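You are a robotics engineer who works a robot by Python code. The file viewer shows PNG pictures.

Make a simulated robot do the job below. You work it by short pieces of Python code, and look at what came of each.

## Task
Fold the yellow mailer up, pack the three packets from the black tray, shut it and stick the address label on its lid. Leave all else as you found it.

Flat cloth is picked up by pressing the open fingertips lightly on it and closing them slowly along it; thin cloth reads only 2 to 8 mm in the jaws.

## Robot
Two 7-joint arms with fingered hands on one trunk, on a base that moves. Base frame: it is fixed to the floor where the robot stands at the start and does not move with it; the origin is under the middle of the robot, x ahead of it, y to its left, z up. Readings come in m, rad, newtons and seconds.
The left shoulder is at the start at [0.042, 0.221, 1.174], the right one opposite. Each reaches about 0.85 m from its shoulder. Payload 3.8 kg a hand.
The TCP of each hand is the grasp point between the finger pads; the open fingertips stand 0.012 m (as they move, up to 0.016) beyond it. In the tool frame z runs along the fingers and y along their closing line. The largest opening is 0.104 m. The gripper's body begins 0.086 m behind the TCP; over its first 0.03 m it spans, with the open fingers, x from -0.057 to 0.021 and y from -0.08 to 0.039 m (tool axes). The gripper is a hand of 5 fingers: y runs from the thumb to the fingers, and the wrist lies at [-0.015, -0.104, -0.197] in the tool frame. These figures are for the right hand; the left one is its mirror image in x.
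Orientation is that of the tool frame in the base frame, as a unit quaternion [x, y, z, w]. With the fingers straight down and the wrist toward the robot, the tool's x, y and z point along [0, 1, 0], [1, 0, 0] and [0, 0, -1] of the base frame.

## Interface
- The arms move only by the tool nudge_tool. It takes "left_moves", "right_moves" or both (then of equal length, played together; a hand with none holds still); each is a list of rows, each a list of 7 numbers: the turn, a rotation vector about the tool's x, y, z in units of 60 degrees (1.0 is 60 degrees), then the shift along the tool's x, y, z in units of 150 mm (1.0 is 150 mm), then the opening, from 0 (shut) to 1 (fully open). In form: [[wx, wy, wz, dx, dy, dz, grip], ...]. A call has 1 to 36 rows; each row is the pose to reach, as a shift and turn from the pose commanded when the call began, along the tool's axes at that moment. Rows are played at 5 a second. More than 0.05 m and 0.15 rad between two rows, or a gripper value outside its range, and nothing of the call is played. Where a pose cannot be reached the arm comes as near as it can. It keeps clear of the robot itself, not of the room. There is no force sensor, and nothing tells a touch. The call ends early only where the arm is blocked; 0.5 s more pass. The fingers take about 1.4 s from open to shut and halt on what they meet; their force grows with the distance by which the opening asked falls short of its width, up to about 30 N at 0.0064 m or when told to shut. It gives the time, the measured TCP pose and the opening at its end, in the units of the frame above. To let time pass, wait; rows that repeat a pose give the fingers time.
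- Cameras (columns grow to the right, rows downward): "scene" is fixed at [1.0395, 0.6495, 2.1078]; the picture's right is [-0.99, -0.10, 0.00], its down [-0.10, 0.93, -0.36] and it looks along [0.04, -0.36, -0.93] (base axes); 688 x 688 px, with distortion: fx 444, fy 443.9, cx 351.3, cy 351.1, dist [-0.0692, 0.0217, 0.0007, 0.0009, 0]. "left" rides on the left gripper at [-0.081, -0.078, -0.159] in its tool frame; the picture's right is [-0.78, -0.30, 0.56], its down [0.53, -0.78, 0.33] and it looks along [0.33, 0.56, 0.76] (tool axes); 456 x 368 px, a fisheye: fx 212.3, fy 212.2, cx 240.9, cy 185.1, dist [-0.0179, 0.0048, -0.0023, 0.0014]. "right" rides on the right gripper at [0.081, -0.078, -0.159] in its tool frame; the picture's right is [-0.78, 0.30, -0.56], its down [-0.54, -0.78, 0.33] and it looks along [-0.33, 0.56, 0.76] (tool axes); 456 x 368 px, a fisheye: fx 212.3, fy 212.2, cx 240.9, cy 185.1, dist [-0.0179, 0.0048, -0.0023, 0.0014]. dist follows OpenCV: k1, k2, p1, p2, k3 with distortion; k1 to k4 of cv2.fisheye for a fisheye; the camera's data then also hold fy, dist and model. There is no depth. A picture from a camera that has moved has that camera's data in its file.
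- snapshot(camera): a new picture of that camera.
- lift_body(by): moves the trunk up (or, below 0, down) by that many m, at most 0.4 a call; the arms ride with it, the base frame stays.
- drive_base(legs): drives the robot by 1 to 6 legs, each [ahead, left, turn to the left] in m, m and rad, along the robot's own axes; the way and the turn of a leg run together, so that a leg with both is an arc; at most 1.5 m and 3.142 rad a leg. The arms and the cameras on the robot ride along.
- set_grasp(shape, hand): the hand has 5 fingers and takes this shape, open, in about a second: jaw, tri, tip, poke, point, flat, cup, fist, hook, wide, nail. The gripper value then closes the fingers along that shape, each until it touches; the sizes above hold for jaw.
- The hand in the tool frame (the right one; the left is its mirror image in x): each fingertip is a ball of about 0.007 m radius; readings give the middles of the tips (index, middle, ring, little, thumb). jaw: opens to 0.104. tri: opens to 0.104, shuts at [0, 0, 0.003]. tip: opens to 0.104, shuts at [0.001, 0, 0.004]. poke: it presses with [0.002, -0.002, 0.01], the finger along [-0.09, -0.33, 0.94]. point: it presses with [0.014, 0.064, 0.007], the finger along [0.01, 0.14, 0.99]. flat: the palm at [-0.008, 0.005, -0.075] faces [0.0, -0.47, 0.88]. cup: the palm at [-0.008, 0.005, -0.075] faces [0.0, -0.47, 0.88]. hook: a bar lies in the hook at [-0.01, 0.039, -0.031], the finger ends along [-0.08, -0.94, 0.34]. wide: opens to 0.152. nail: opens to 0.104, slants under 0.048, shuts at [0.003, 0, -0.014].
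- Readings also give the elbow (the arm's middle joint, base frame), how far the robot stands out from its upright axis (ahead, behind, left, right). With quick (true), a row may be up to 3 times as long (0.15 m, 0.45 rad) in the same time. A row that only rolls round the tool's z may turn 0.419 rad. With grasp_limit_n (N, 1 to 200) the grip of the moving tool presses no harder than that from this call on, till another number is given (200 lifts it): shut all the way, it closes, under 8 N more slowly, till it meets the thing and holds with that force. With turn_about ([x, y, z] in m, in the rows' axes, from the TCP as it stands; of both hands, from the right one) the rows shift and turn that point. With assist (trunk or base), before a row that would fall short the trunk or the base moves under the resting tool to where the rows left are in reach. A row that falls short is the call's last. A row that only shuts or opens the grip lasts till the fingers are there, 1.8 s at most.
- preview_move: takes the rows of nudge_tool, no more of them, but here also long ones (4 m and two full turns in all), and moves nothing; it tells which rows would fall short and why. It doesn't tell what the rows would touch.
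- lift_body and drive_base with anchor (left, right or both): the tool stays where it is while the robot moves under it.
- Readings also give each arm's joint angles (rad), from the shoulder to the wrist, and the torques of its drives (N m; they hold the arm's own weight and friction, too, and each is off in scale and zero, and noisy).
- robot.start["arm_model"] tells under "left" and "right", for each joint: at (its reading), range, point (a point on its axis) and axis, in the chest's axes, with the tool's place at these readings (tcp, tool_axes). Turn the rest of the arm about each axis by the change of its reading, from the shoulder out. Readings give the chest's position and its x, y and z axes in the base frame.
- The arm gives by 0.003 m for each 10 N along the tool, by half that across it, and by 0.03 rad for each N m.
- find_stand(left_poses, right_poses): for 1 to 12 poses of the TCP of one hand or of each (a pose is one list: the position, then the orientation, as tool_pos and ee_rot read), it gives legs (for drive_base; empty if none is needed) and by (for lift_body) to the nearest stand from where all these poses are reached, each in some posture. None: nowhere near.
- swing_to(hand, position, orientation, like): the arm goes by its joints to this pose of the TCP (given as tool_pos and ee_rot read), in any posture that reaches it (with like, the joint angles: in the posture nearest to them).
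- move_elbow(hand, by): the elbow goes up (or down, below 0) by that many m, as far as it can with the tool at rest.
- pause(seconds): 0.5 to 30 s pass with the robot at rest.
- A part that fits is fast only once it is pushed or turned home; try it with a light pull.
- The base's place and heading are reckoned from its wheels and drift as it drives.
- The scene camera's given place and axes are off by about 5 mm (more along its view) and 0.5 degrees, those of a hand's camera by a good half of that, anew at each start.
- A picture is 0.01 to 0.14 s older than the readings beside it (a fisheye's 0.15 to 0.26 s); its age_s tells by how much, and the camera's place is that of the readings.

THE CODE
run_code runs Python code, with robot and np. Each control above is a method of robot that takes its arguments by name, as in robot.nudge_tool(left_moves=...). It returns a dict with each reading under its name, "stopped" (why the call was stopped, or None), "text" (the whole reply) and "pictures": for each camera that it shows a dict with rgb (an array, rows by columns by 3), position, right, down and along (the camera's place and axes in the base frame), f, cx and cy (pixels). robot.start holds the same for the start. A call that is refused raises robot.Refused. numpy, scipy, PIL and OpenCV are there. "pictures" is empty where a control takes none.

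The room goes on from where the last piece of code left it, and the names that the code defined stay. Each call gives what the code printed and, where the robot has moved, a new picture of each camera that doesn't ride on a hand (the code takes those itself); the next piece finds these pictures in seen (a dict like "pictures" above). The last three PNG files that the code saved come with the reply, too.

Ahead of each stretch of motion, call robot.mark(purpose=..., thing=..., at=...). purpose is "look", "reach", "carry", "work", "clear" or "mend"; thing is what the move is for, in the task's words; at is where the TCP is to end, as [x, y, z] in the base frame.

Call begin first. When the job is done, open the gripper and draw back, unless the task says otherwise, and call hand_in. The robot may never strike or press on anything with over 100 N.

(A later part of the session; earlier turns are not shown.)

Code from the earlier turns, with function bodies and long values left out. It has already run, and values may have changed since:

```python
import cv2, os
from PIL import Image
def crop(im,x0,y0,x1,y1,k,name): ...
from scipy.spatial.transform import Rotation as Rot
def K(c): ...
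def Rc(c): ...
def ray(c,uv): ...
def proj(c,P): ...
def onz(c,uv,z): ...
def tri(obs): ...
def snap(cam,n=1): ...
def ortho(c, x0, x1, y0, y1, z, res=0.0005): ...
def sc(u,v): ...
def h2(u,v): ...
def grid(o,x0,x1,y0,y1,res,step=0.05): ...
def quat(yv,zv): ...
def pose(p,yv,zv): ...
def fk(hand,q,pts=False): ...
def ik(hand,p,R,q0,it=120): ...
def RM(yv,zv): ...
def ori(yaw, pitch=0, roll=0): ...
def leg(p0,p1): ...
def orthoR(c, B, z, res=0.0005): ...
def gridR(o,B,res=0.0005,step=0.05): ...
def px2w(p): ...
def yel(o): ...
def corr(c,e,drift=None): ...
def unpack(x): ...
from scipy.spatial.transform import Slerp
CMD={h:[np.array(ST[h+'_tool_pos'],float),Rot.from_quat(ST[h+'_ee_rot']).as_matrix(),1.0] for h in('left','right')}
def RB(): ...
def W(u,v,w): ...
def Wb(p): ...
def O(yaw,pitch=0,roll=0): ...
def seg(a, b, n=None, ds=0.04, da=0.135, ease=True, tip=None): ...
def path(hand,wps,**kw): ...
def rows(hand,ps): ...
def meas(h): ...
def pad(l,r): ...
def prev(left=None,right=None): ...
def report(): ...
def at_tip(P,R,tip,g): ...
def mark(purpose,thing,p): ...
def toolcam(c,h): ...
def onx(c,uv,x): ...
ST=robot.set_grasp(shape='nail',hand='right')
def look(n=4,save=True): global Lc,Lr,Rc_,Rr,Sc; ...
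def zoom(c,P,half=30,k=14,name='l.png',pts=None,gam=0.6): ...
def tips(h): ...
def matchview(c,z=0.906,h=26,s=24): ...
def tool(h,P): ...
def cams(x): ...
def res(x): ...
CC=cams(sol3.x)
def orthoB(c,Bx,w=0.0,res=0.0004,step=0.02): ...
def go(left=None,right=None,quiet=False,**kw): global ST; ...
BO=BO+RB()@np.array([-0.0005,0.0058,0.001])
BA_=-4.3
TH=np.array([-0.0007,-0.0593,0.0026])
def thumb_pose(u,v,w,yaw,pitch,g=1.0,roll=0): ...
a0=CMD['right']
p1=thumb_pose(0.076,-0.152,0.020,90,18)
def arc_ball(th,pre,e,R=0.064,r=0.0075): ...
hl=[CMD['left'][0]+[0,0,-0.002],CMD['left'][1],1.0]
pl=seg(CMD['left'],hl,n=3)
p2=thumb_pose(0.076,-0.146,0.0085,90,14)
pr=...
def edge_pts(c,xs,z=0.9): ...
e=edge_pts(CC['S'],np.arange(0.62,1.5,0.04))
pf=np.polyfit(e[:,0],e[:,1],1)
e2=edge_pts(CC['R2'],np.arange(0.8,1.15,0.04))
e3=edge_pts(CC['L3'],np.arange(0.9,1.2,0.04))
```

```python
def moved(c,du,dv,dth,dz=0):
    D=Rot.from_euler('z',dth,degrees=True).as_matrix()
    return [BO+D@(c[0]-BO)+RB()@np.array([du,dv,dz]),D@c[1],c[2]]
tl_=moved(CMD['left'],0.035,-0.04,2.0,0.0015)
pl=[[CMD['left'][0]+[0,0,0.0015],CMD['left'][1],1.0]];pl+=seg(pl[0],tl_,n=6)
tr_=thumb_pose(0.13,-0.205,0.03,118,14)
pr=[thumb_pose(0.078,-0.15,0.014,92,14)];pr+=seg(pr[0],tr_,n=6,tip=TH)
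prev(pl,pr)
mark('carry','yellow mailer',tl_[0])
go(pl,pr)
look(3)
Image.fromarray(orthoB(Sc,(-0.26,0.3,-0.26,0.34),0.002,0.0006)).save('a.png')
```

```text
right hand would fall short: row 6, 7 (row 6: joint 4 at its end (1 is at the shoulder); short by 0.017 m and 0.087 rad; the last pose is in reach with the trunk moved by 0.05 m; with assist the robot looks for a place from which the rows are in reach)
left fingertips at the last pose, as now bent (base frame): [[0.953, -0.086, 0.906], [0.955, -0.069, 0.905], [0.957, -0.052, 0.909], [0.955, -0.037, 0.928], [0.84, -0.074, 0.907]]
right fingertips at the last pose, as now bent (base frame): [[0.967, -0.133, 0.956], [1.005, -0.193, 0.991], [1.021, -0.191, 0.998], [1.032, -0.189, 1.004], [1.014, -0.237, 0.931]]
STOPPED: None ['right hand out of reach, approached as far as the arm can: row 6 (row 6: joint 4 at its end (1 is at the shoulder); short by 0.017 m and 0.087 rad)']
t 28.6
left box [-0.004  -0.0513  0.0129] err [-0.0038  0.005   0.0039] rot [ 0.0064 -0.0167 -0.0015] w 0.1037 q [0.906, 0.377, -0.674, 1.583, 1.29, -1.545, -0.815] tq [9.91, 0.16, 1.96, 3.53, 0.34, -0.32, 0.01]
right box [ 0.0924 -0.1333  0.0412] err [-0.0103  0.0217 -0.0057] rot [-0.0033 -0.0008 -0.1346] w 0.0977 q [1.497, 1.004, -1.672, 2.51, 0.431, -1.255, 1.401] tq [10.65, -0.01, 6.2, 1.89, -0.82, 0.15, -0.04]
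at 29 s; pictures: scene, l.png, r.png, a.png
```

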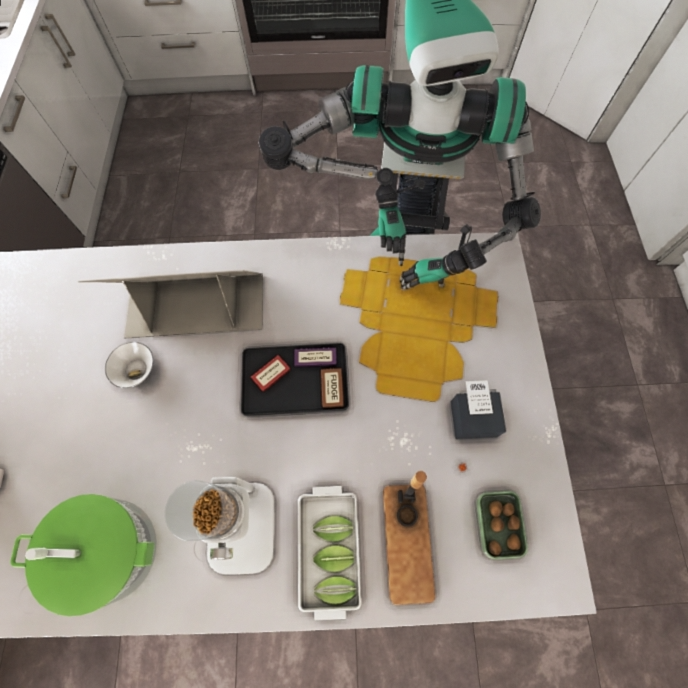

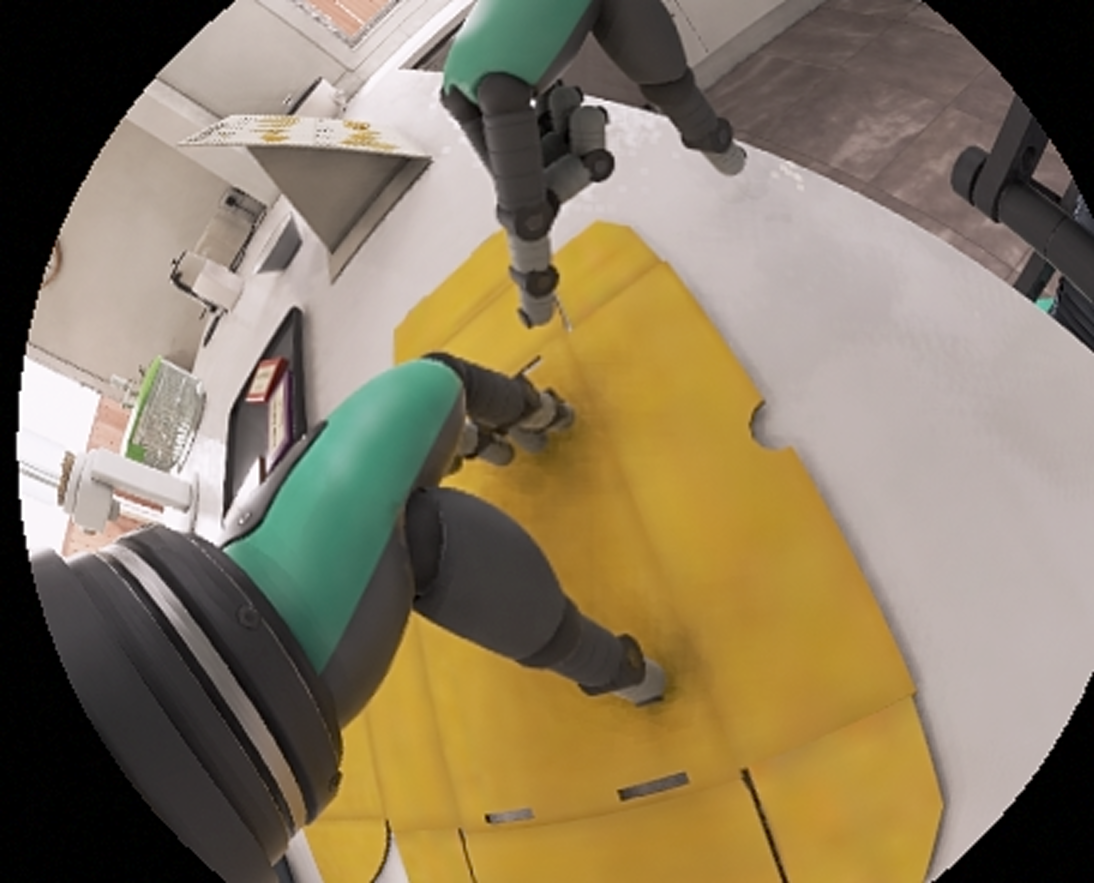

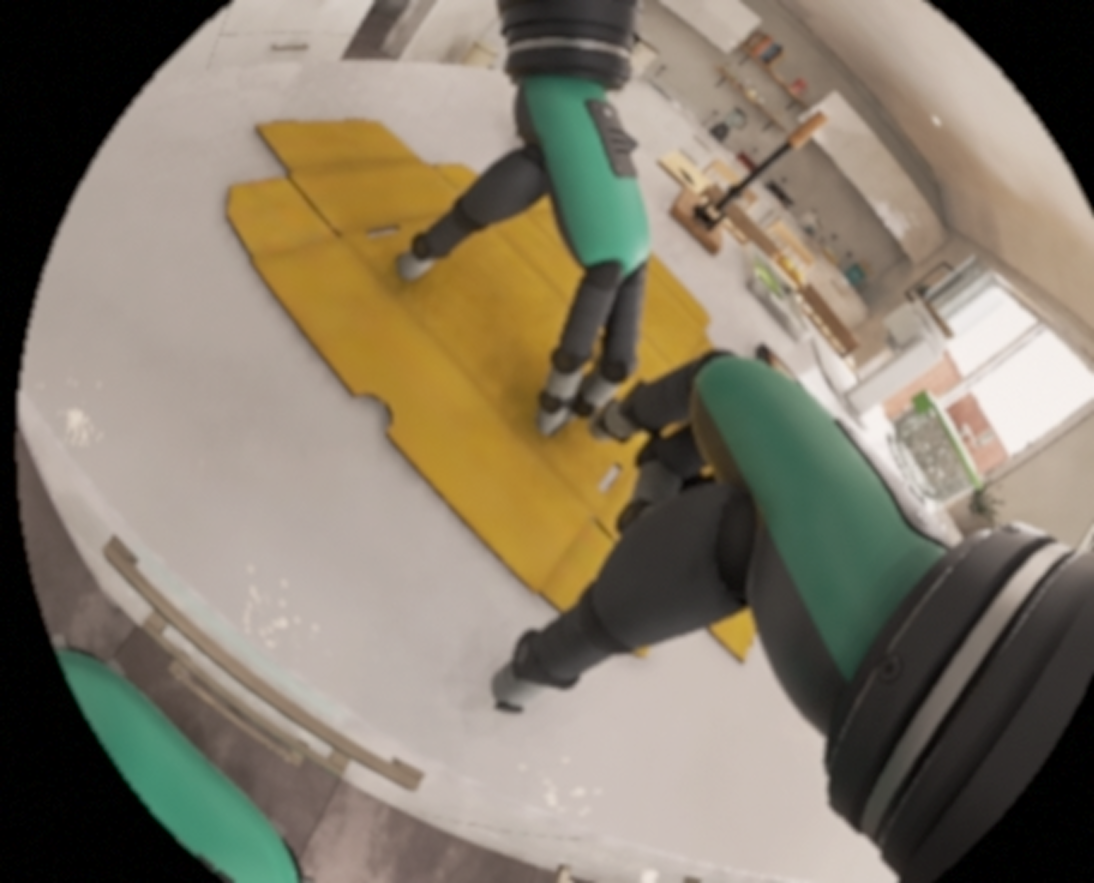

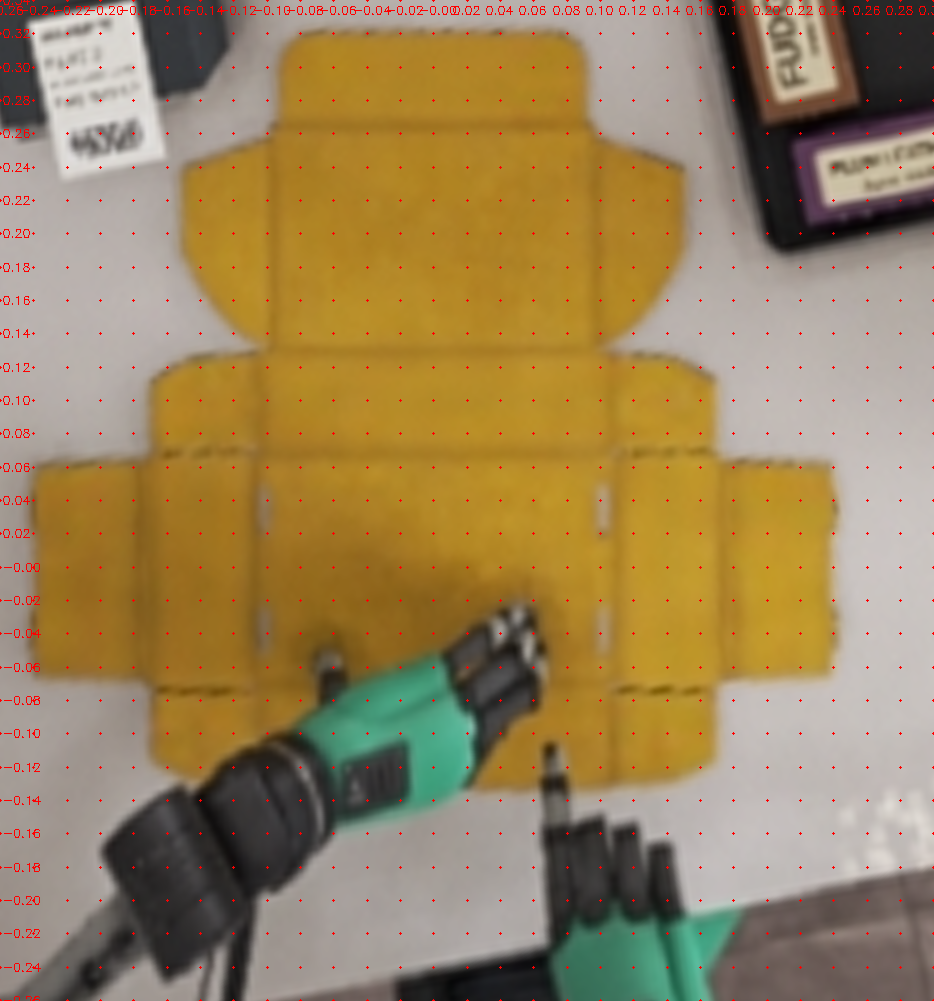

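```python
import re,json
def ptips(h,row):
    t=robot.preview_move(**{h+'_moves':[row]})['text']
    m=re.search(h+r' fingertips at the last pose[^\[]*(\[\[.*?\]\])',t);return np.array(json.loads(m.group(1)))
def sync(hs=('left','right'),show=True):
    for h in hs:
        g=float(CMD[h][2]);A=[];Bp=[];tp=np.array(ST[h+'_fingertips'])
        for d in[(0,0,0),(3,0,0),(-3,0,0),(0,3,0),(0,-3,0),(0,0,-3),(0,0,2)]:
            Bp.append(ptips(h,[0,0,0,*map(float,d),g]));A.append(tp+np.array(d)*0.15)
        A=np.concatenate(A);Bp=np.concatenate(Bp)
        R,_=Rot.align_vectors(Bp-Bp.mean(0),A-A.mean(0));R=R.as_matrix();p=Bp.mean(0)-R@A.mean(0)
        if show: print('sync',h,'dp',p-CMD[h][0],'drot',Rot.from_matrix(R@CMD[h][1].T).as_rotvec(),'vs meas',p-meas(h)[0],'rms',np.std(Bp-p-A@R.T))
        CMD[h]=[p,R,g]
sync()
def check(left=None,right=None):
    left,right=pad(left,right);kw={}
    if left: kw['left_moves']=rows('left',left)
    if right: kw['right_moves']=rows('right',right)
    t=robot.preview_move(**kw)['text'];ok=t.startswith('every row is in reach')
    if not ok: print('PREVIEW:',[l for l in t.split('\n') if 'fingertips' not in l])
    return ok
def chain(a,*segs):
    out=[]
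    for s in segs:
        b,kw=(s if isinstance(s,tuple) else (s,{}))
        out+=seg(a,b,**kw);a=b
    return out
IL=np.array([-0.0064,0.0579,0.0026]);IR=np.array([0.0008,0.0561,0.0029])
def spline(wps,n,tip=None):
    # smooth path through poses; steps even in the larger of way and turn, eased at the ends
    from scipy.interpolate import PchipInterpolator
    from scipy.spatial.transform import RotationSpline
    tp=np.zeros(3) if tip is None else np.array(tip)
    d=[0]+[max(np.linalg.norm(b[0]-a[0])/0.05,np.linalg.norm(Rot.from_matrix(a[1].T@b[1]).as_rotvec())/0.15,0.3) for a,b in zip(wps,wps[1:])]
    s=np.cumsum(d);Pp=PchipInterpolator(s,np.array([w[0]+w[1]@tp for w in wps]));G=PchipInterpolator(s,[w[2] for w in wps]);Rs=Slerp(s,Rot.from_matrix([w[1] for w in wps]))
    ss=np.linspace(0,s[-1],400);Rm=Rs(ss);pp=Pp(ss)-Rm.apply(tp)
    st=np.maximum(np.linalg.norm(np.diff(pp,axis=0),axis=1)/0.05,(Rm[:-1].inv()*Rm[1:]).magnitude()/0.15)+1e-4;cs=np.r_[0,np.cumsum(st)]
    if n is None: n=int(np.ceil(cs[-1]/0.88+1.1))
    w=np.ones(n)
    if n>3: w[0]=0.55;w[-1]=0.4
    t=np.interp(np.cumsum(w)/w.sum()*cs[-1],cs,ss);t[-1]=s[-1]
    return [[Pp(x)-Rs(x).as_matrix()@tp,Rs(x).as_matrix(),float(G(x))] for x in t]
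def both(wl,wr,tl=None,tr=None,n=None):
    n=n or max(len(spline([CMD['left']]+wl,None,tl)),len(spline([CMD['right']]+wr,None,tr)))
    return spline([CMD['left']]+wl,n,tl),spline([CMD['right']]+wr,n,tr)
def P_(u,v,w,yaw,pitch,tip,g,roll=0): return at_tip(W(u,v,w),O(yaw,pitch,roll),tip,g)
wl=[P_(0.03,-0.03,0.035,12,0,IL,1),P_(-0.16,0.07,0.05,70,-6,IL,1),P_(-0.180,0.083,0.022,84,-9,IL,1)]
wr=[P_(0.16,0.05,0.05,98,-4,IR,1),P_(0.180,0.083,0.022,96,-9,IR,1)]
pl,pr=both(wl,wr,IL,IR)
pl+=[P_(-0.180,0.081,0.013,84,-9,IL,1),P_(-0.180,0.079,0.0075,84,-9,IL,1)];pr+=[P_(0.180,0.081,0.013,96,-9,IR,1),P_(0.180,0.079,0.0075,96,-9,IR,1)]
print(len(pl),check(pl,pr))
def frameT(c,o,ang):
    D=Rot.from_euler('z',ang-BA_,degrees=True).as_matrix();return [np.array(o)+D@(c[0]-BO),D@c[1],c[2]]
eL_=frameT(P_(-0.179,0.0695,0.0072,76,-9,IL,1),[0.915,-0.2147,0.9],7.4);eR_=frameT(P_(0.179,0.0695,0.0072,96,-9,IR,1),[0.915,-0.2147,0.9],7.4)
print(check(pl+seg(pl[-1],eL_,n=10),pr+seg(pr[-1],eR_,n=10)))
```

```text
sync left dp [-0.0026  0.0051  0.0003] drot [-0.      0.0022 -0.0031] vs meas [ 0.0008 -0.0002 -0.0036] rms 0.0006649688205324168
sync right dp [-0.0077  0.0222 -0.0061] drot [-0.0048  0.0007 -0.134 ] vs meas [ 0.0009 -0.0002 -0.0004] rms 0.00045458251109712993
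15 True
PREVIEW: ['left hand would fall short: row 24, 25 (row 24: joint 4 at its end (1 is at the shoulder); short by 0.014 m and 0.0 rad; the last pose is in reach with the trunk moved by 0.05 m; with assist the robot looks for a place from which the rows are in reach)']
False
at 31 s; pictures: scene
```

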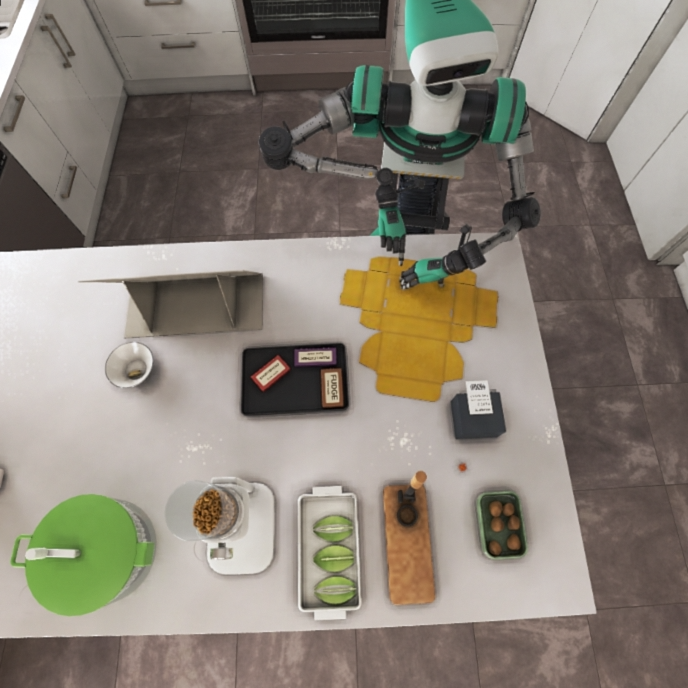

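```python
o1=BO+np.array([0.004,-0.03,0]);a1=-2.5
eL_=frameT(P_(-0.179,0.0695,0.0072,84,-9,IL,1),o1,a1);eR_=frameT(P_(0.179,0.0695,0.0072,96,-9,IR,1),o1,a1)
mark('reach','yellow mailer',pr[-1][0])
if check(pl,pr): go(pl,pr)
print(Wb(tips('left'))[:3],Wb(tips('right'))[0])
look(2,False)
Image.fromarray(orthoB(Lc,(-0.26,0.0,-0.06,0.16),0.002)).save('l.png')
Image.fromarray(orthoB(Rc_,(0,0.26,-0.06,0.16),0.002)).save('r.png')
pl,pr=seg(CMD['left'],eL_,n=5),seg(CMD['right'],eR_,n=5)
mark('carry','yellow mailer',pr[-1][0])
if check(pl,pr): go(pl,pr)
look(2,False)
Image.fromarray(orthoB(Sc,(-0.26,0.3,-0.26,0.34),0.002,0.0006)).save('a.png')
```

```text
t 34.9
left box [-0.1934  0.0235  0.0205] err [-0.0011  0.0003  0.0014] rot [ 0.0043 -0.0019  0.0031] w 0.1038 q [0.871, 0.597, -0.536, 1.656, 0.71, -1.553, 0.351] tq [11.85, 3.29, 4.79, 4.42, 0.03, 0.28, 0.04]
right box [0.1876 0.0244 0.0207] err [0.0011 0.     0.0016] rot [-0.0031  0.0004  0.0044] w 0.0977 q [1.621, 0.864, -1.604, 1.747, 1.133, -1.183, 0.922] tq [15.63, 0.51, 7.65, 0.72, -0.44, 0.37, 0.0]
[[-0.1812  0.0794  0.0091]
 [-0.1985  0.0834  0.0079]
 [-0.2151  0.0856  0.0108]] [0.1808 0.0789 0.0089]
t 36.7
left box [-0.1852 -0.0188  0.0197] err [0.0002 0.0031 0.0009] rot [0.0146 0.0007 0.0037] w 0.1036 q [0.756, 0.675, -0.513, 1.866, 0.707, -1.593, 0.471] tq [9.43, 3.72, 4.09, 3.45, 0.24, -0.52, -0.07]
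right box [ 0.1928 -0.0062  0.0185] err [ 0.0016  0.0027 -0.0003] rot [ 0.0031 -0.0011 -0.0028] w 0.0977 q [1.607, 0.953, -1.606, 1.89, 1.1, -1.187, 0.955] tq [13.31, -0.32, 6.94, 0.29, -0.08, 0.06, -0.09]
at 37 s; pictures: scene, l.png, r.png, a.png
```

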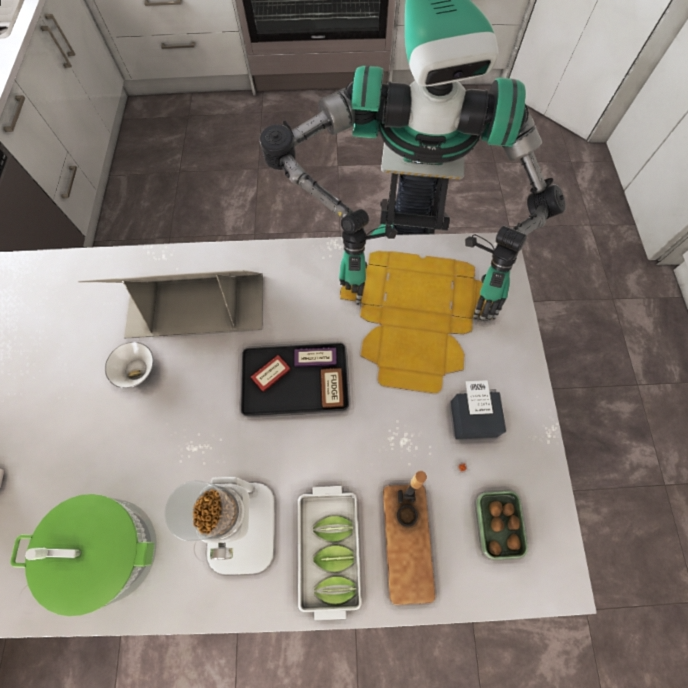

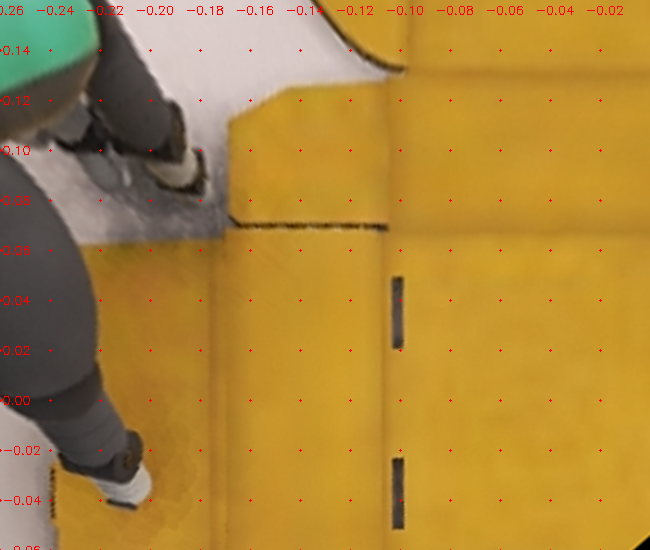

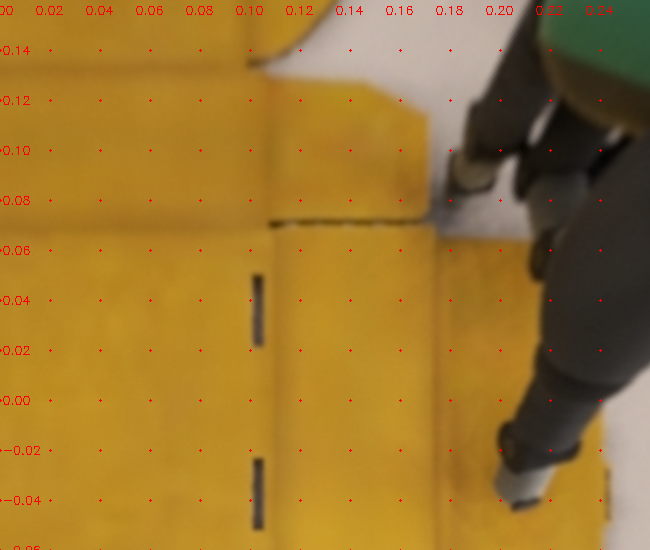

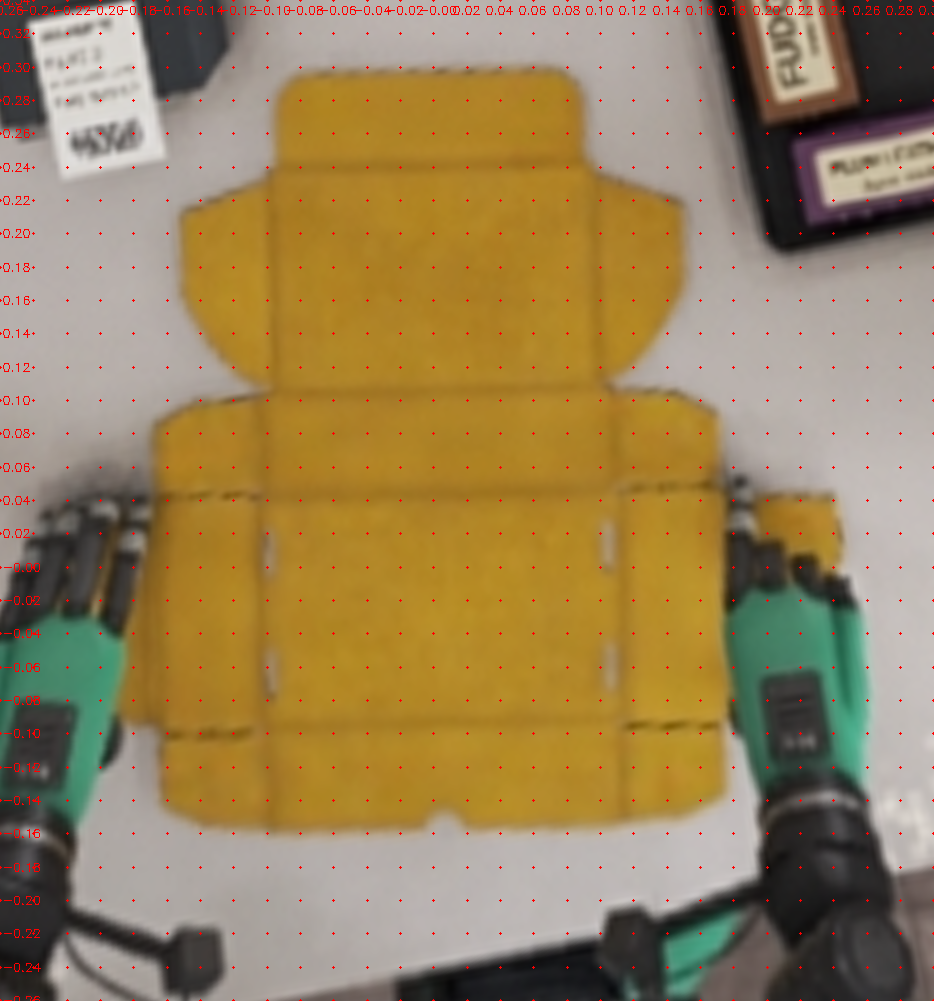

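```python
print(Wb(tips('left'))[:3],Wb(tips('right'))[0],ST['left_fingertips'],ST['right_fingertips'])
Image.fromarray(orthoB(Lc,(-0.26,0.0,-0.08,0.14),0.002,0.0003)).save('l.png')
Image.fromarray(orthoB(Rc_,(0,0.26,-0.08,0.14),0.002,0.0003)).save('r.png')
```

```text
[[-0.1752  0.0389  0.0081]
 [-0.1922  0.0398  0.0087]
 [-0.2089  0.0427  0.0107]] [0.1859 0.0493 0.0067] [[-0.006, 0.0593, 0.0032], [0.0111, 0.059, 0.0027], [0.0279, 0.0604, 0.0005], [0.043, 0.0572, -0.0192], [-0.0003, -0.0585, 0.0021]] [[-0.0005, 0.057, 0.0031], [-0.0092, -0.0041, -0.0469], [-0.025, -0.0062, -0.0544], [-0.0365, -0.0078, -0.0621], [0.0, -0.0589, 0.0019]]
at 37 s; pictures: l.png, r.png
```

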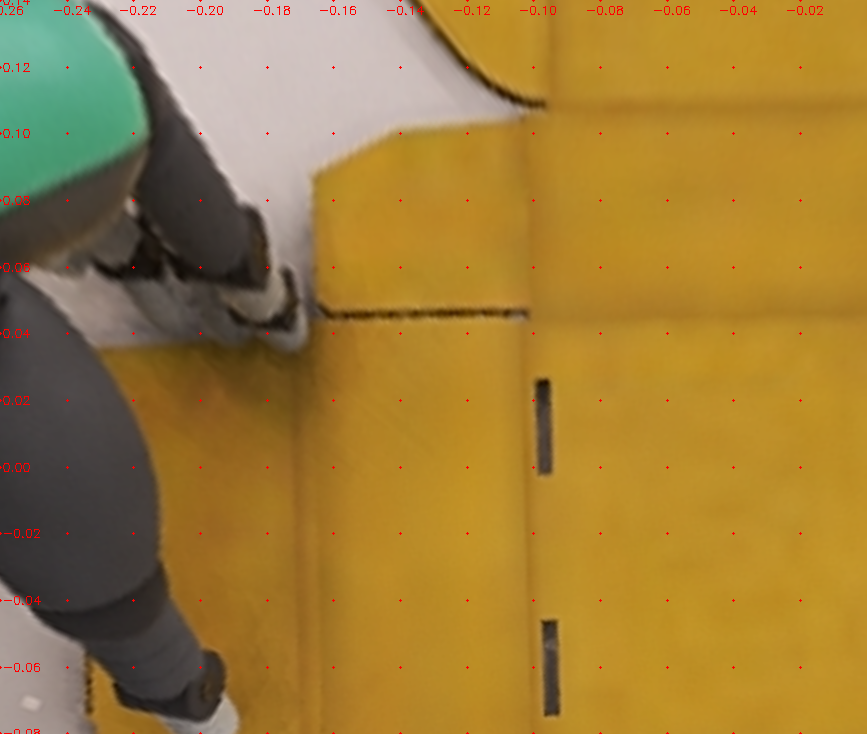

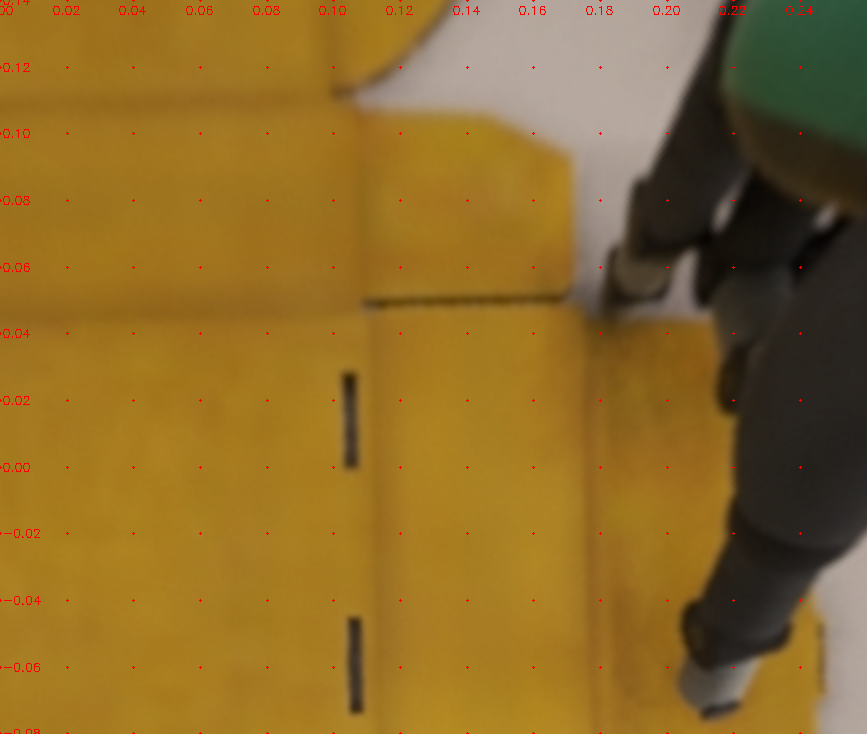

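```python
BO=W(0.004,-0.0236,0);BA_=-3.45
pl=[P_(-0.180,0.070,0.0085,87,-9,IL,1,2),P_(-0.180,0.075,0.0065,88,-9,IL,1,3),P_(-0.180,0.072,0.0058,88,-9,IL,1,3)]
pr=[[CMD['right'][0]+[0,0,-0.0006],CMD['right'][1],1.0]]
mark('mend','yellow mailer',pl[-1][0])
if check(pl,pr): go(pl,pr)
print(Wb(tips('left'))[:3],Wb(tips('right'))[0])
b0=np.array(ST['robot x, y, heading']);dth=np.radians(7.4-BA_);D=Rot.from_euler('z',dth).as_matrix()
o2=np.array([0.912,-0.193,0.9]);b1=o2+D@(np.r_[b0[:2],0.9]-BO);lg=leg(b0,[b1[0],b1[1],b0[2]+dth]);print(b1,lg)
mark('carry','yellow mailer',o2+D@(CMD['right'][0]-BO))
ST=robot.drive_base(legs=[lg]);print(ST['text'])
sync(show=False)
look(3)
```

```text
t 37.8
left box [-0.1875  0.0151  0.0203] err [ 0.0002 -0.0004  0.0026] rot [ 0.0102 -0.0037 -0.0033] w 0.1026 q [0.799, 0.642, -0.56, 1.836, 0.634, -1.627, 0.511] tq [10.16, 4.14, 4.96, 2.73, -0.41, 0.13, 0.02]
right box [0.1882 0.0133 0.0183] err [0.0008 0.0013 0.0001] rot [ 0.0011 -0.0013 -0.0028] w 0.0961 q [1.606, 0.951, -1.606, 1.89, 1.101, -1.187, 0.956] tq [14.24, 0.52, 7.3, 1.04, -0.31, 0.21, -0.04]
[[-0.1809  0.072   0.0087]
 [-0.1972  0.0698  0.0093]
 [-0.2136  0.0758  0.0124]] [0.1824 0.0669 0.0061]
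[ 1.018  -0.7032  0.9   ] [-0.144758736663461, -0.098398272792654, 0.18936822384138474]
t: 40.1
left_tool_pos: [0.728, -0.1981, 0.9205]
left_ee_rot: [-0.045, 0.996, -0.072, -0.022]
left_gripper_width: 0.1026
left_shape: jaw
left_fingertips: [[-0.006, 0.0571, 0.0029], [0.0109, 0.056, 0.0053], [0.0279, 0.0604, 0.0005], [0.043, 0.0572, -0.0192], [-0.0006, -0.0596, 0.0019]]
left_joint angles: [0.799, 0.642, -0.56, 1.838, 0.634, -1.627, 0.511]
left_joint torques: [9.28, 4.38, 4.57, 2.52, -0.31, 0.02, 0.06]
left_elbow: [0.6019, -0.5434, 0.9996]
right_tool_pos: [1.1014, -0.1541, 0.9178]
right_ee_rot: [-0.122, 0.99, -0.077, 0.009]
right_gripper_width: 0.0978
right_shape: nail
right_fingertips: [[0.0, 0.0578, 0.0029], [-0.0092, -0.0041, -0.0469], [-0.025, -0.0062, -0.0544], [-0.0365, -0.0078, -0.0621], [0.0, -0.0589, 0.0019]]
right_joint angles: [1.606, 0.951, -1.606, 1.89, 1.101, -1.187, 0.956]
right_joint torques: [14.18, -0.29, 7.51, 0.5, -0.41, 0.32, -0.02]
right_elbow: [1.4129, -0.3906, 1.1585]
trunk travel left (down, up): [-0.25, 0.207]
robot x, y, heading: [1.0137, -0.6957, 1.738]
stands out: [0.619, 0.37, 0.462, 0.509]
chest position: [1.015, -0.6954, 1.1779]
chest axes: [[-0.1635, 0.9801, -0.1124], [-0.9864, -0.1645, 0.0003], [-0.0182, 0.1109, 0.9937]]
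at 40 s; pictures: scene, l.png, r.png, a.png
```

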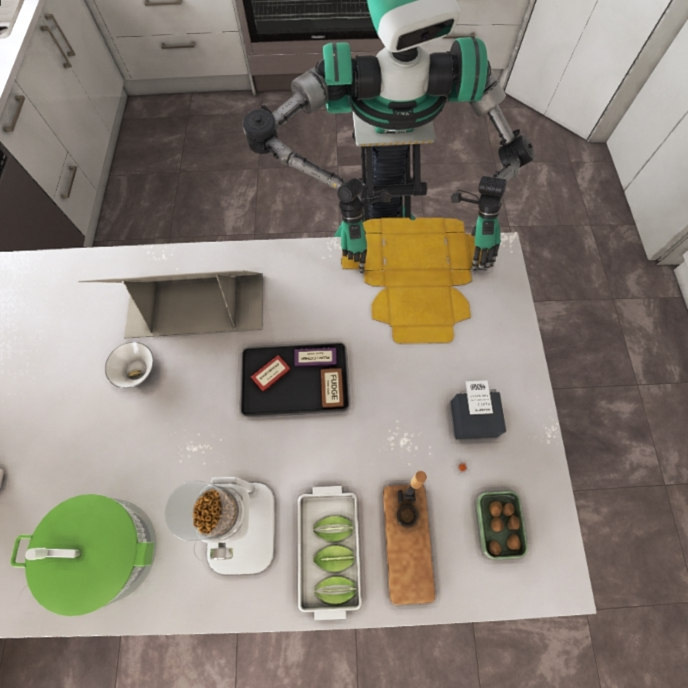

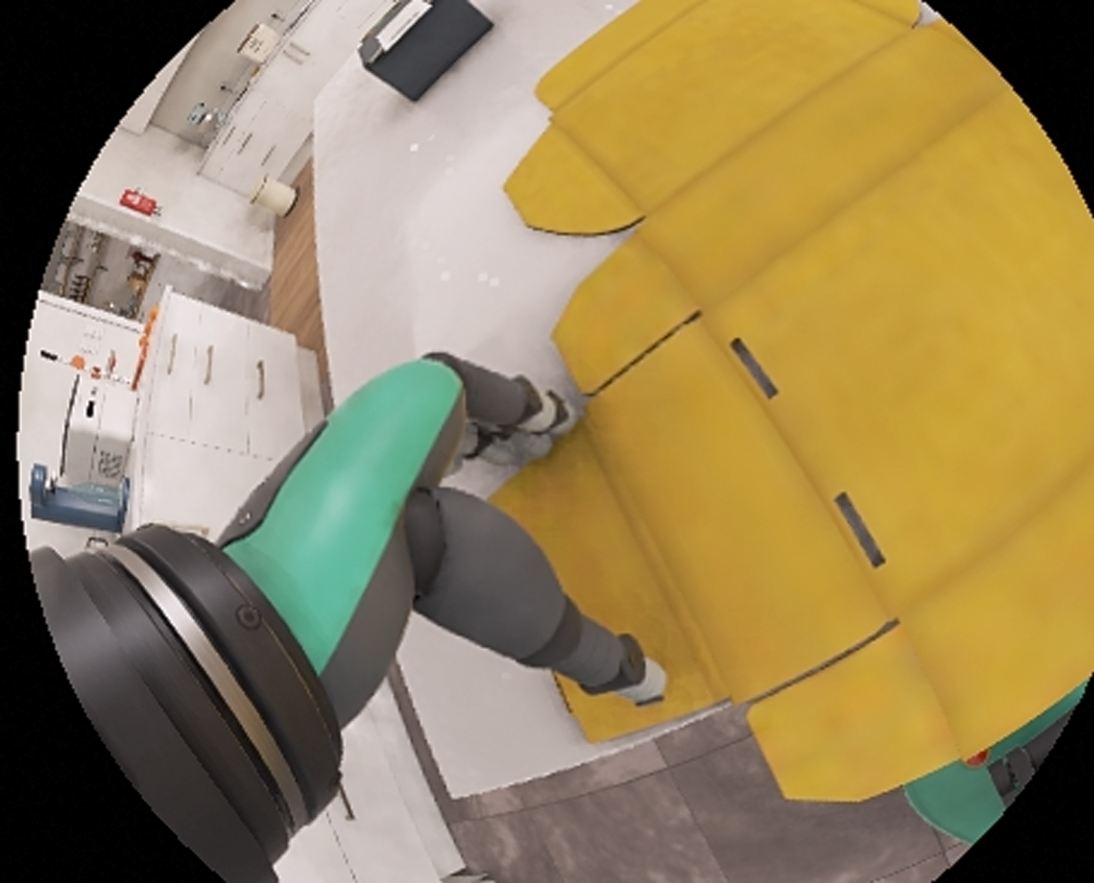

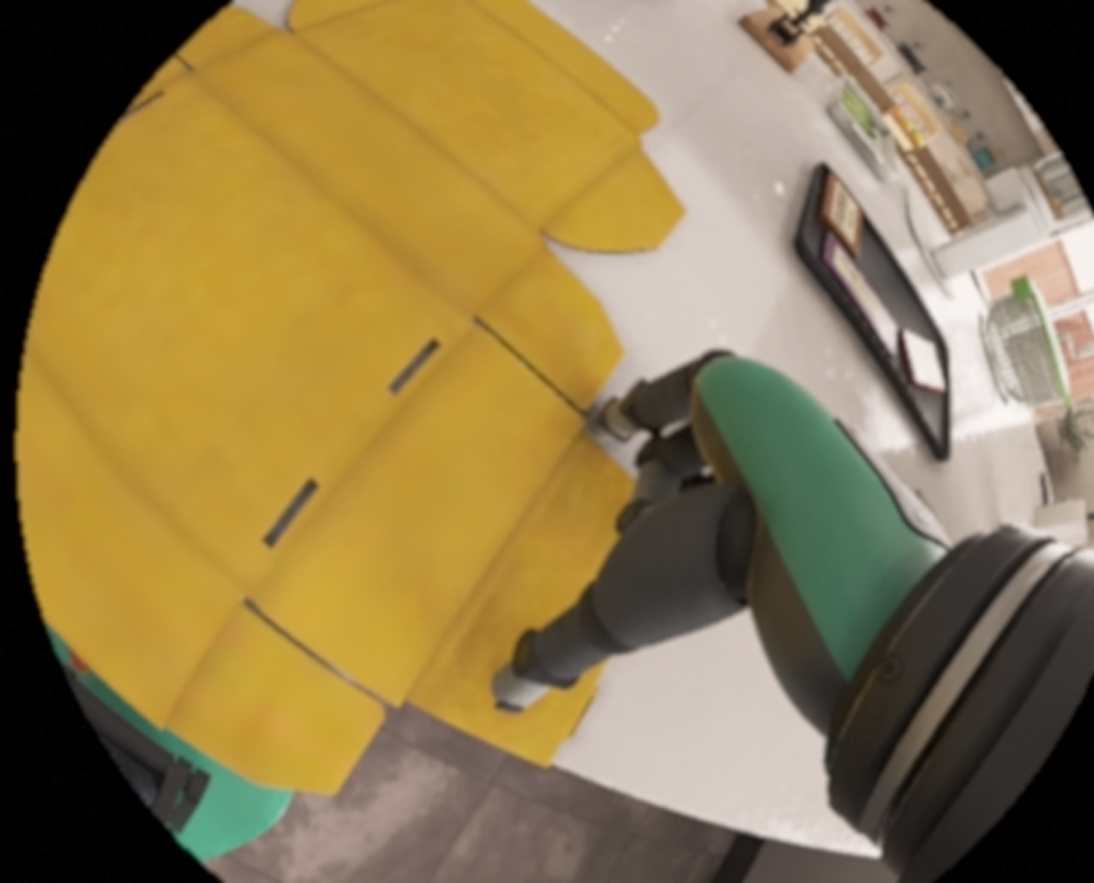

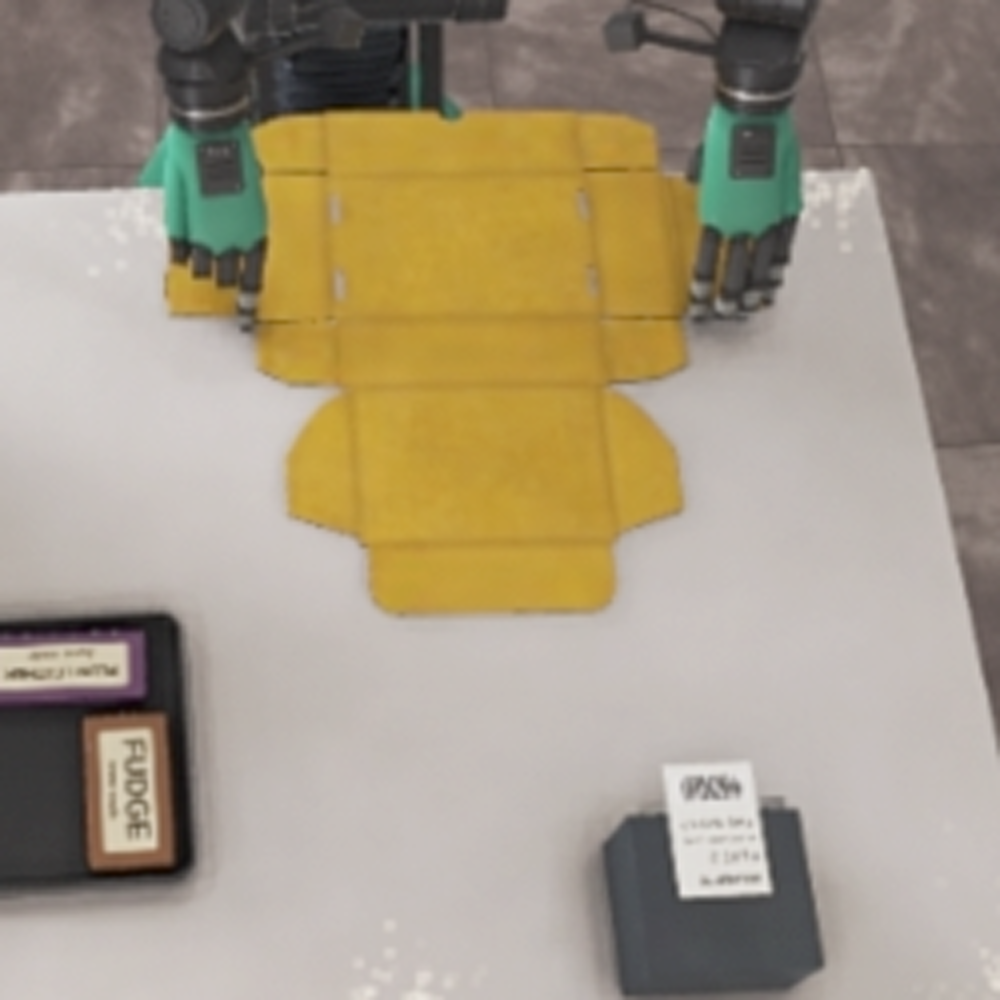

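```python
SL={'s1':(-0.1022,0.0362),'s2':(-0.1022,-0.0372),'s3':(0.1022,0.0362),'s4':(0.1022,-0.0372)}
def rawortho(c,Bx,w,res):
    us=np.arange(Bx[0],Bx[1],res);vs=np.arange(Bx[3],Bx[2],-res);U,V=np.meshgrid(us,vs)
    uv=proj(c,BO+np.stack([U.ravel(),V.ravel(),np.full(U.size,w)],1)@RB().T).reshape(U.shape+(2,)).astype(np.float32)
    return cv2.remap(c['rgb'],uv[...,0],uv[...,1],cv2.INTER_CUBIC),U,V
def slot(c,k,r=0.012):
    u,v=SL[k];o,U,V=rawortho(c,(u-r-0.004,u+r+0.004,v-r-0.016,v+r+0.016),0.0016,0.0003);y=yel(o)
    m=(y<np.median(y)*0.55).astype(np.uint8);n,lab,st,ce=cv2.connectedComponentsWithStats(m)
    for i in range(1,n):
        if 0.022<st[i,3]*0.0003<0.036 and st[i,2]*0.0003<0.01: return np.array([U[lab==i].mean(),V[lab==i].mean()])
def reg(pairs,apply=True,r=0.012):
    global BO,BA_
    A=[];Bq=[]
    for c,k in pairs:
        q=slot(c,k,r);print(k,q)
        if q is not None: A.append(SL[k]);Bq.append(q)
    A=np.array(A);Bq=np.array(Bq);a=A-A.mean(0);b=Bq-Bq.mean(0)
    th=np.arctan2((a[:,0]*b[:,1]-a[:,1]*b[:,0]).sum(),(a*b).sum());R=Rot.from_euler('z',th).as_matrix()[:2,:2];t=Bq.mean(0)-R@A.mean(0)
    print('shift',t,'turn',np.degrees(th),'res',np.abs(Bq-t-A@R.T).max())
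    if apply: BO=W(t[0],t[1],0);BA_+=np.degrees(th);print(BO,BA_)
BO=np.array([0.91,-0.185,0.9]);BA_=6.5
reg([(Lc,'s1'),(Lc,'s2'),(Rc_,'s3'),(Rc_,'s4')],r=0.016)
Image.fromarray(orthoB(Lc,(-0.34,0.0,-0.16,0.14),0.0016,0.0004)).save('l.png')
Image.fromarray(orthoB(Rc_,(0,0.34,-0.16,0.14),0.0016,0.0004)).save('r.png')
Image.fromarray(orthoB(Sc,(-0.34,0.34,-0.16,0.34),0.0016,0.0007)).save('a.png')
print(Wb(tips('left'))[:3],Wb(tips('right'))[0]);report()
```

```text
s1 [-0.0933  0.0308]
s2 [-0.0936 -0.0406]
s3 [0.1084 0.0267]
s4 [ 0.1081 -0.0451]
shift [ 0.0074 -0.0065] turn -1.1054435675874188 res 0.0019197052171718576
[ 0.9181 -0.1907  0.9   ] 5.394556432412581
[[-0.1841  0.0665  0.0093]
 [-0.2011  0.0652  0.0079]
 [-0.2178  0.0704  0.0129]] [0.1774 0.0752 0.006 ]
left box [-0.1899  0.0105  0.0205] err [-0.0001  0.0005  0.0003] rot [ 0.0018 -0.0011 -0.0001] w 0.1026 q [0.799, 0.642, -0.56, 1.838, 0.634, -1.627, 0.511] tq [9.28, 4.38, 4.57, 2.52, -0.31, 0.02, 0.06]
right box [0.1859 0.0192 0.0178] err [ 0.0015  0.0002 -0.0004] rot [ 0.0015  0.0017 -0.0002] w 0.0978 q [1.606, 0.951, -1.606, 1.89, 1.101, -1.187, 0.956] tq [14.18, -0.29, 7.51, 0.5, -0.41, 0.32, -0.02]
at 40 s; pictures: l.png, r.png, a.png
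```

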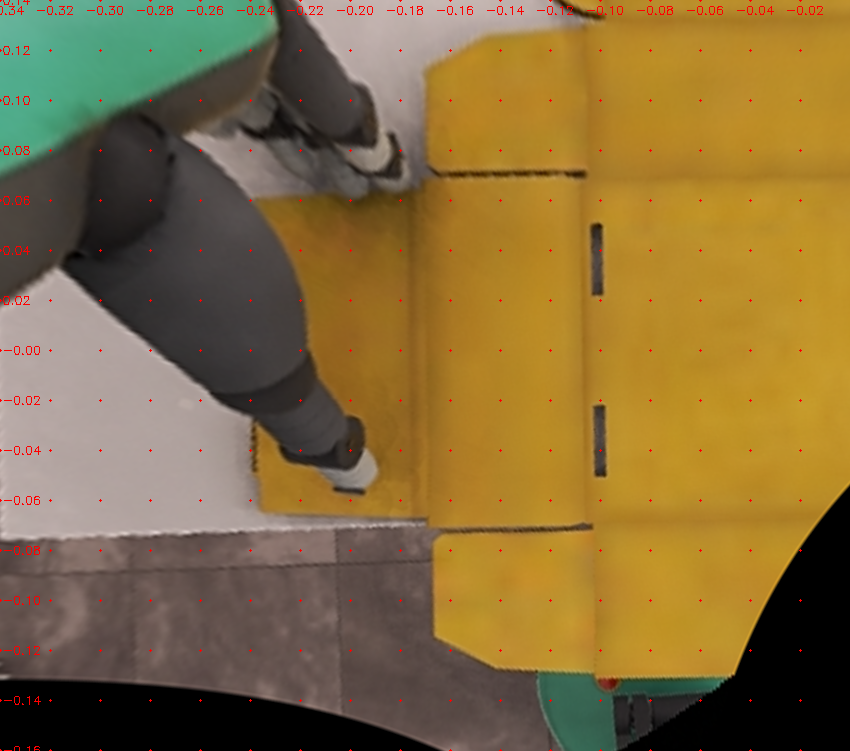

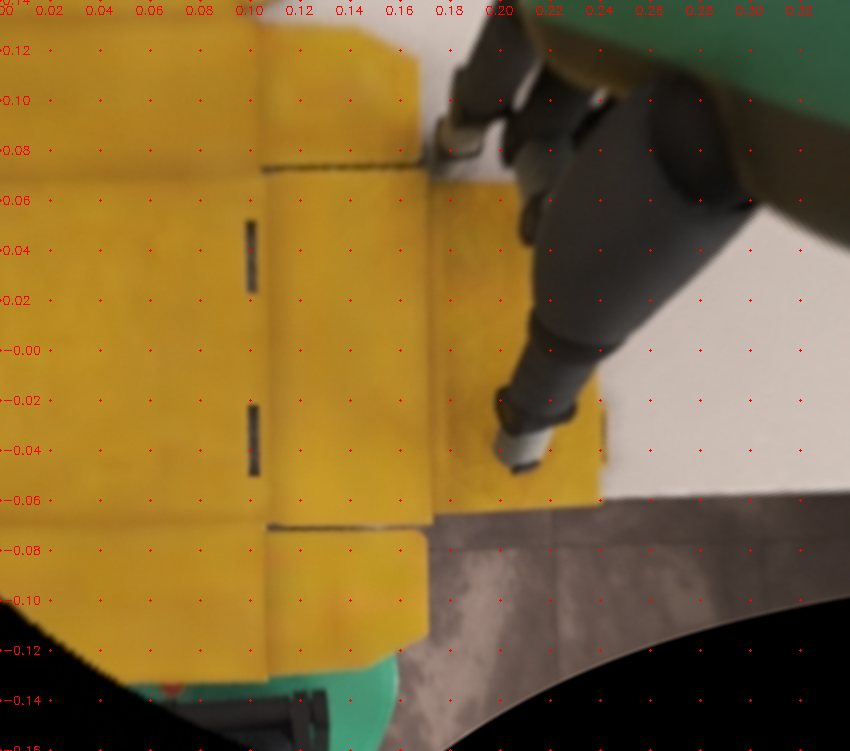

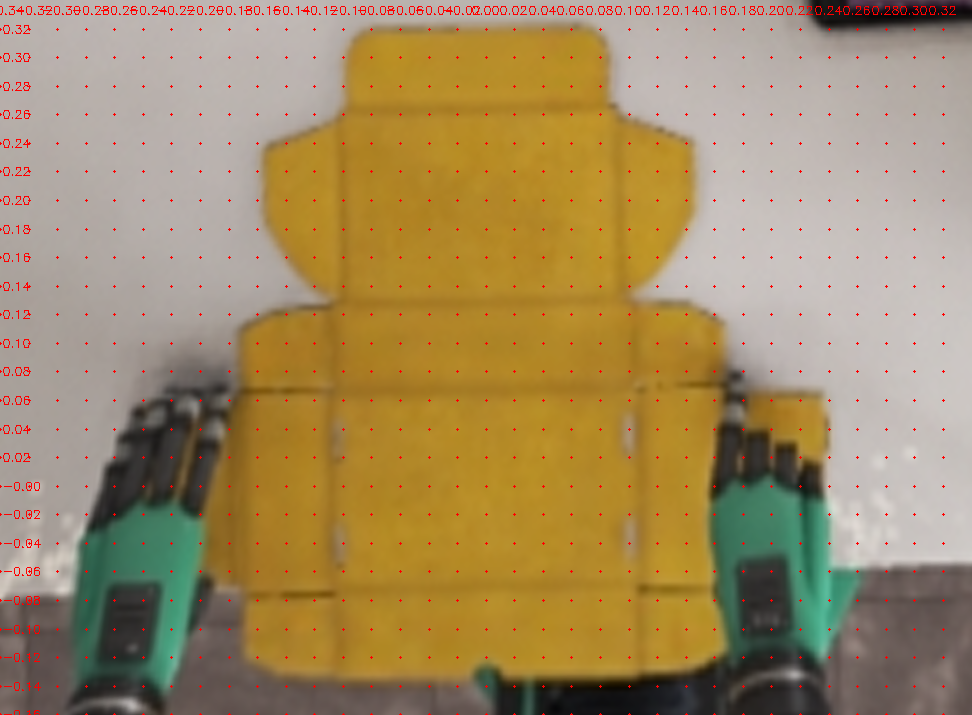

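```python
def sh(c,du,dv,dw,g=None): return [c[0]+RB()@np.array([du,dv,dw]),c[1],c[2] if g is None else g]
pl=seg(sh(CMD['left'],0,0,-0.0012),sh(CMD['left'],0,-0.030,-0.0012),n=5);pr=seg(sh(CMD['right'],0,0,-0.0003),sh(CMD['right'],0,-0.0225,-0.0003),n=5)
mark('carry','yellow mailer',pr[-1][0])
if check(pl,pr): go(pl,pr)
look(3,False)
BO=W(0,-0.022,0);BA_=7.2
reg([(Lc,'s1'),(Lc,'s2'),(Rc_,'s3'),(Rc_,'s4')],r=0.012)
Image.fromarray(orthoB(Lc,(-0.34,0.0,-0.16,0.14),0.0016,0.0004)).save('l.png')
Image.fromarray(orthoB(Rc_,(0,0.34,-0.16,0.14),0.0016,0.0004)).save('r.png')
Image.fromarray(orthoB(Sc,(-0.34,0.34,-0.16,0.34),0.0016,0.0007)).save('a.png')
print(Wb(tips('left'))[:3],Wb(tips('right'))[0]);sync()
```

```text
t 42.3
left box [-0.1904 -0.0195  0.019 ] err [-0.0005  0.0005 -0.    ] rot [ 0.0099  0.0004 -0.0024] w 0.1038 q [0.717, 0.702, -0.527, 1.97, 0.644, -1.646, 0.557] tq [9.74, 4.34, 5.1, 3.76, 0.01, -0.17, 0.01]
right box [ 0.184  -0.0044  0.0174] err [-0.0004 -0.0009 -0.0005] rot [ 0.0016  0.0016 -0.0021] w 0.0941 q [1.599, 0.998, -1.602, 1.99, 1.077, -1.211, 1.005] tq [13.9, -0.44, 7.27, 0.85, -0.35, 0.24, -0.06]
s1 [-0.1014  0.0351]
s2 [-0.101  -0.0378]
s3 None
s4 [ 0.1017 -0.0398]
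shift [ 0.0006 -0.0017] turn -0.47605484195681025 res 0.0008655261486783528
[ 0.921  -0.2142  0.9   ] 6.72394515804319
[[-0.1842  0.0662  0.0078]
 [-0.2013  0.0672  0.0072]
 [-0.2172  0.0693  0.0119]] [0.1759 0.0715 0.0054]
sync left dp [0.0002 0.0001 0.0003] drot [ 0.0002 -0.0003  0.0001] vs meas [ 0.0008 -0.0004  0.0003] rms 0.000498364091901276
sync right dp [ 0.0007 -0.0018  0.    ] drot [-0.0006 -0.0003  0.    ] vs meas [ 0.001  -0.0009  0.0006] rms 0.0023610317344346823
at 44 s; pictures: scene, l.png, r.png, a.png
```

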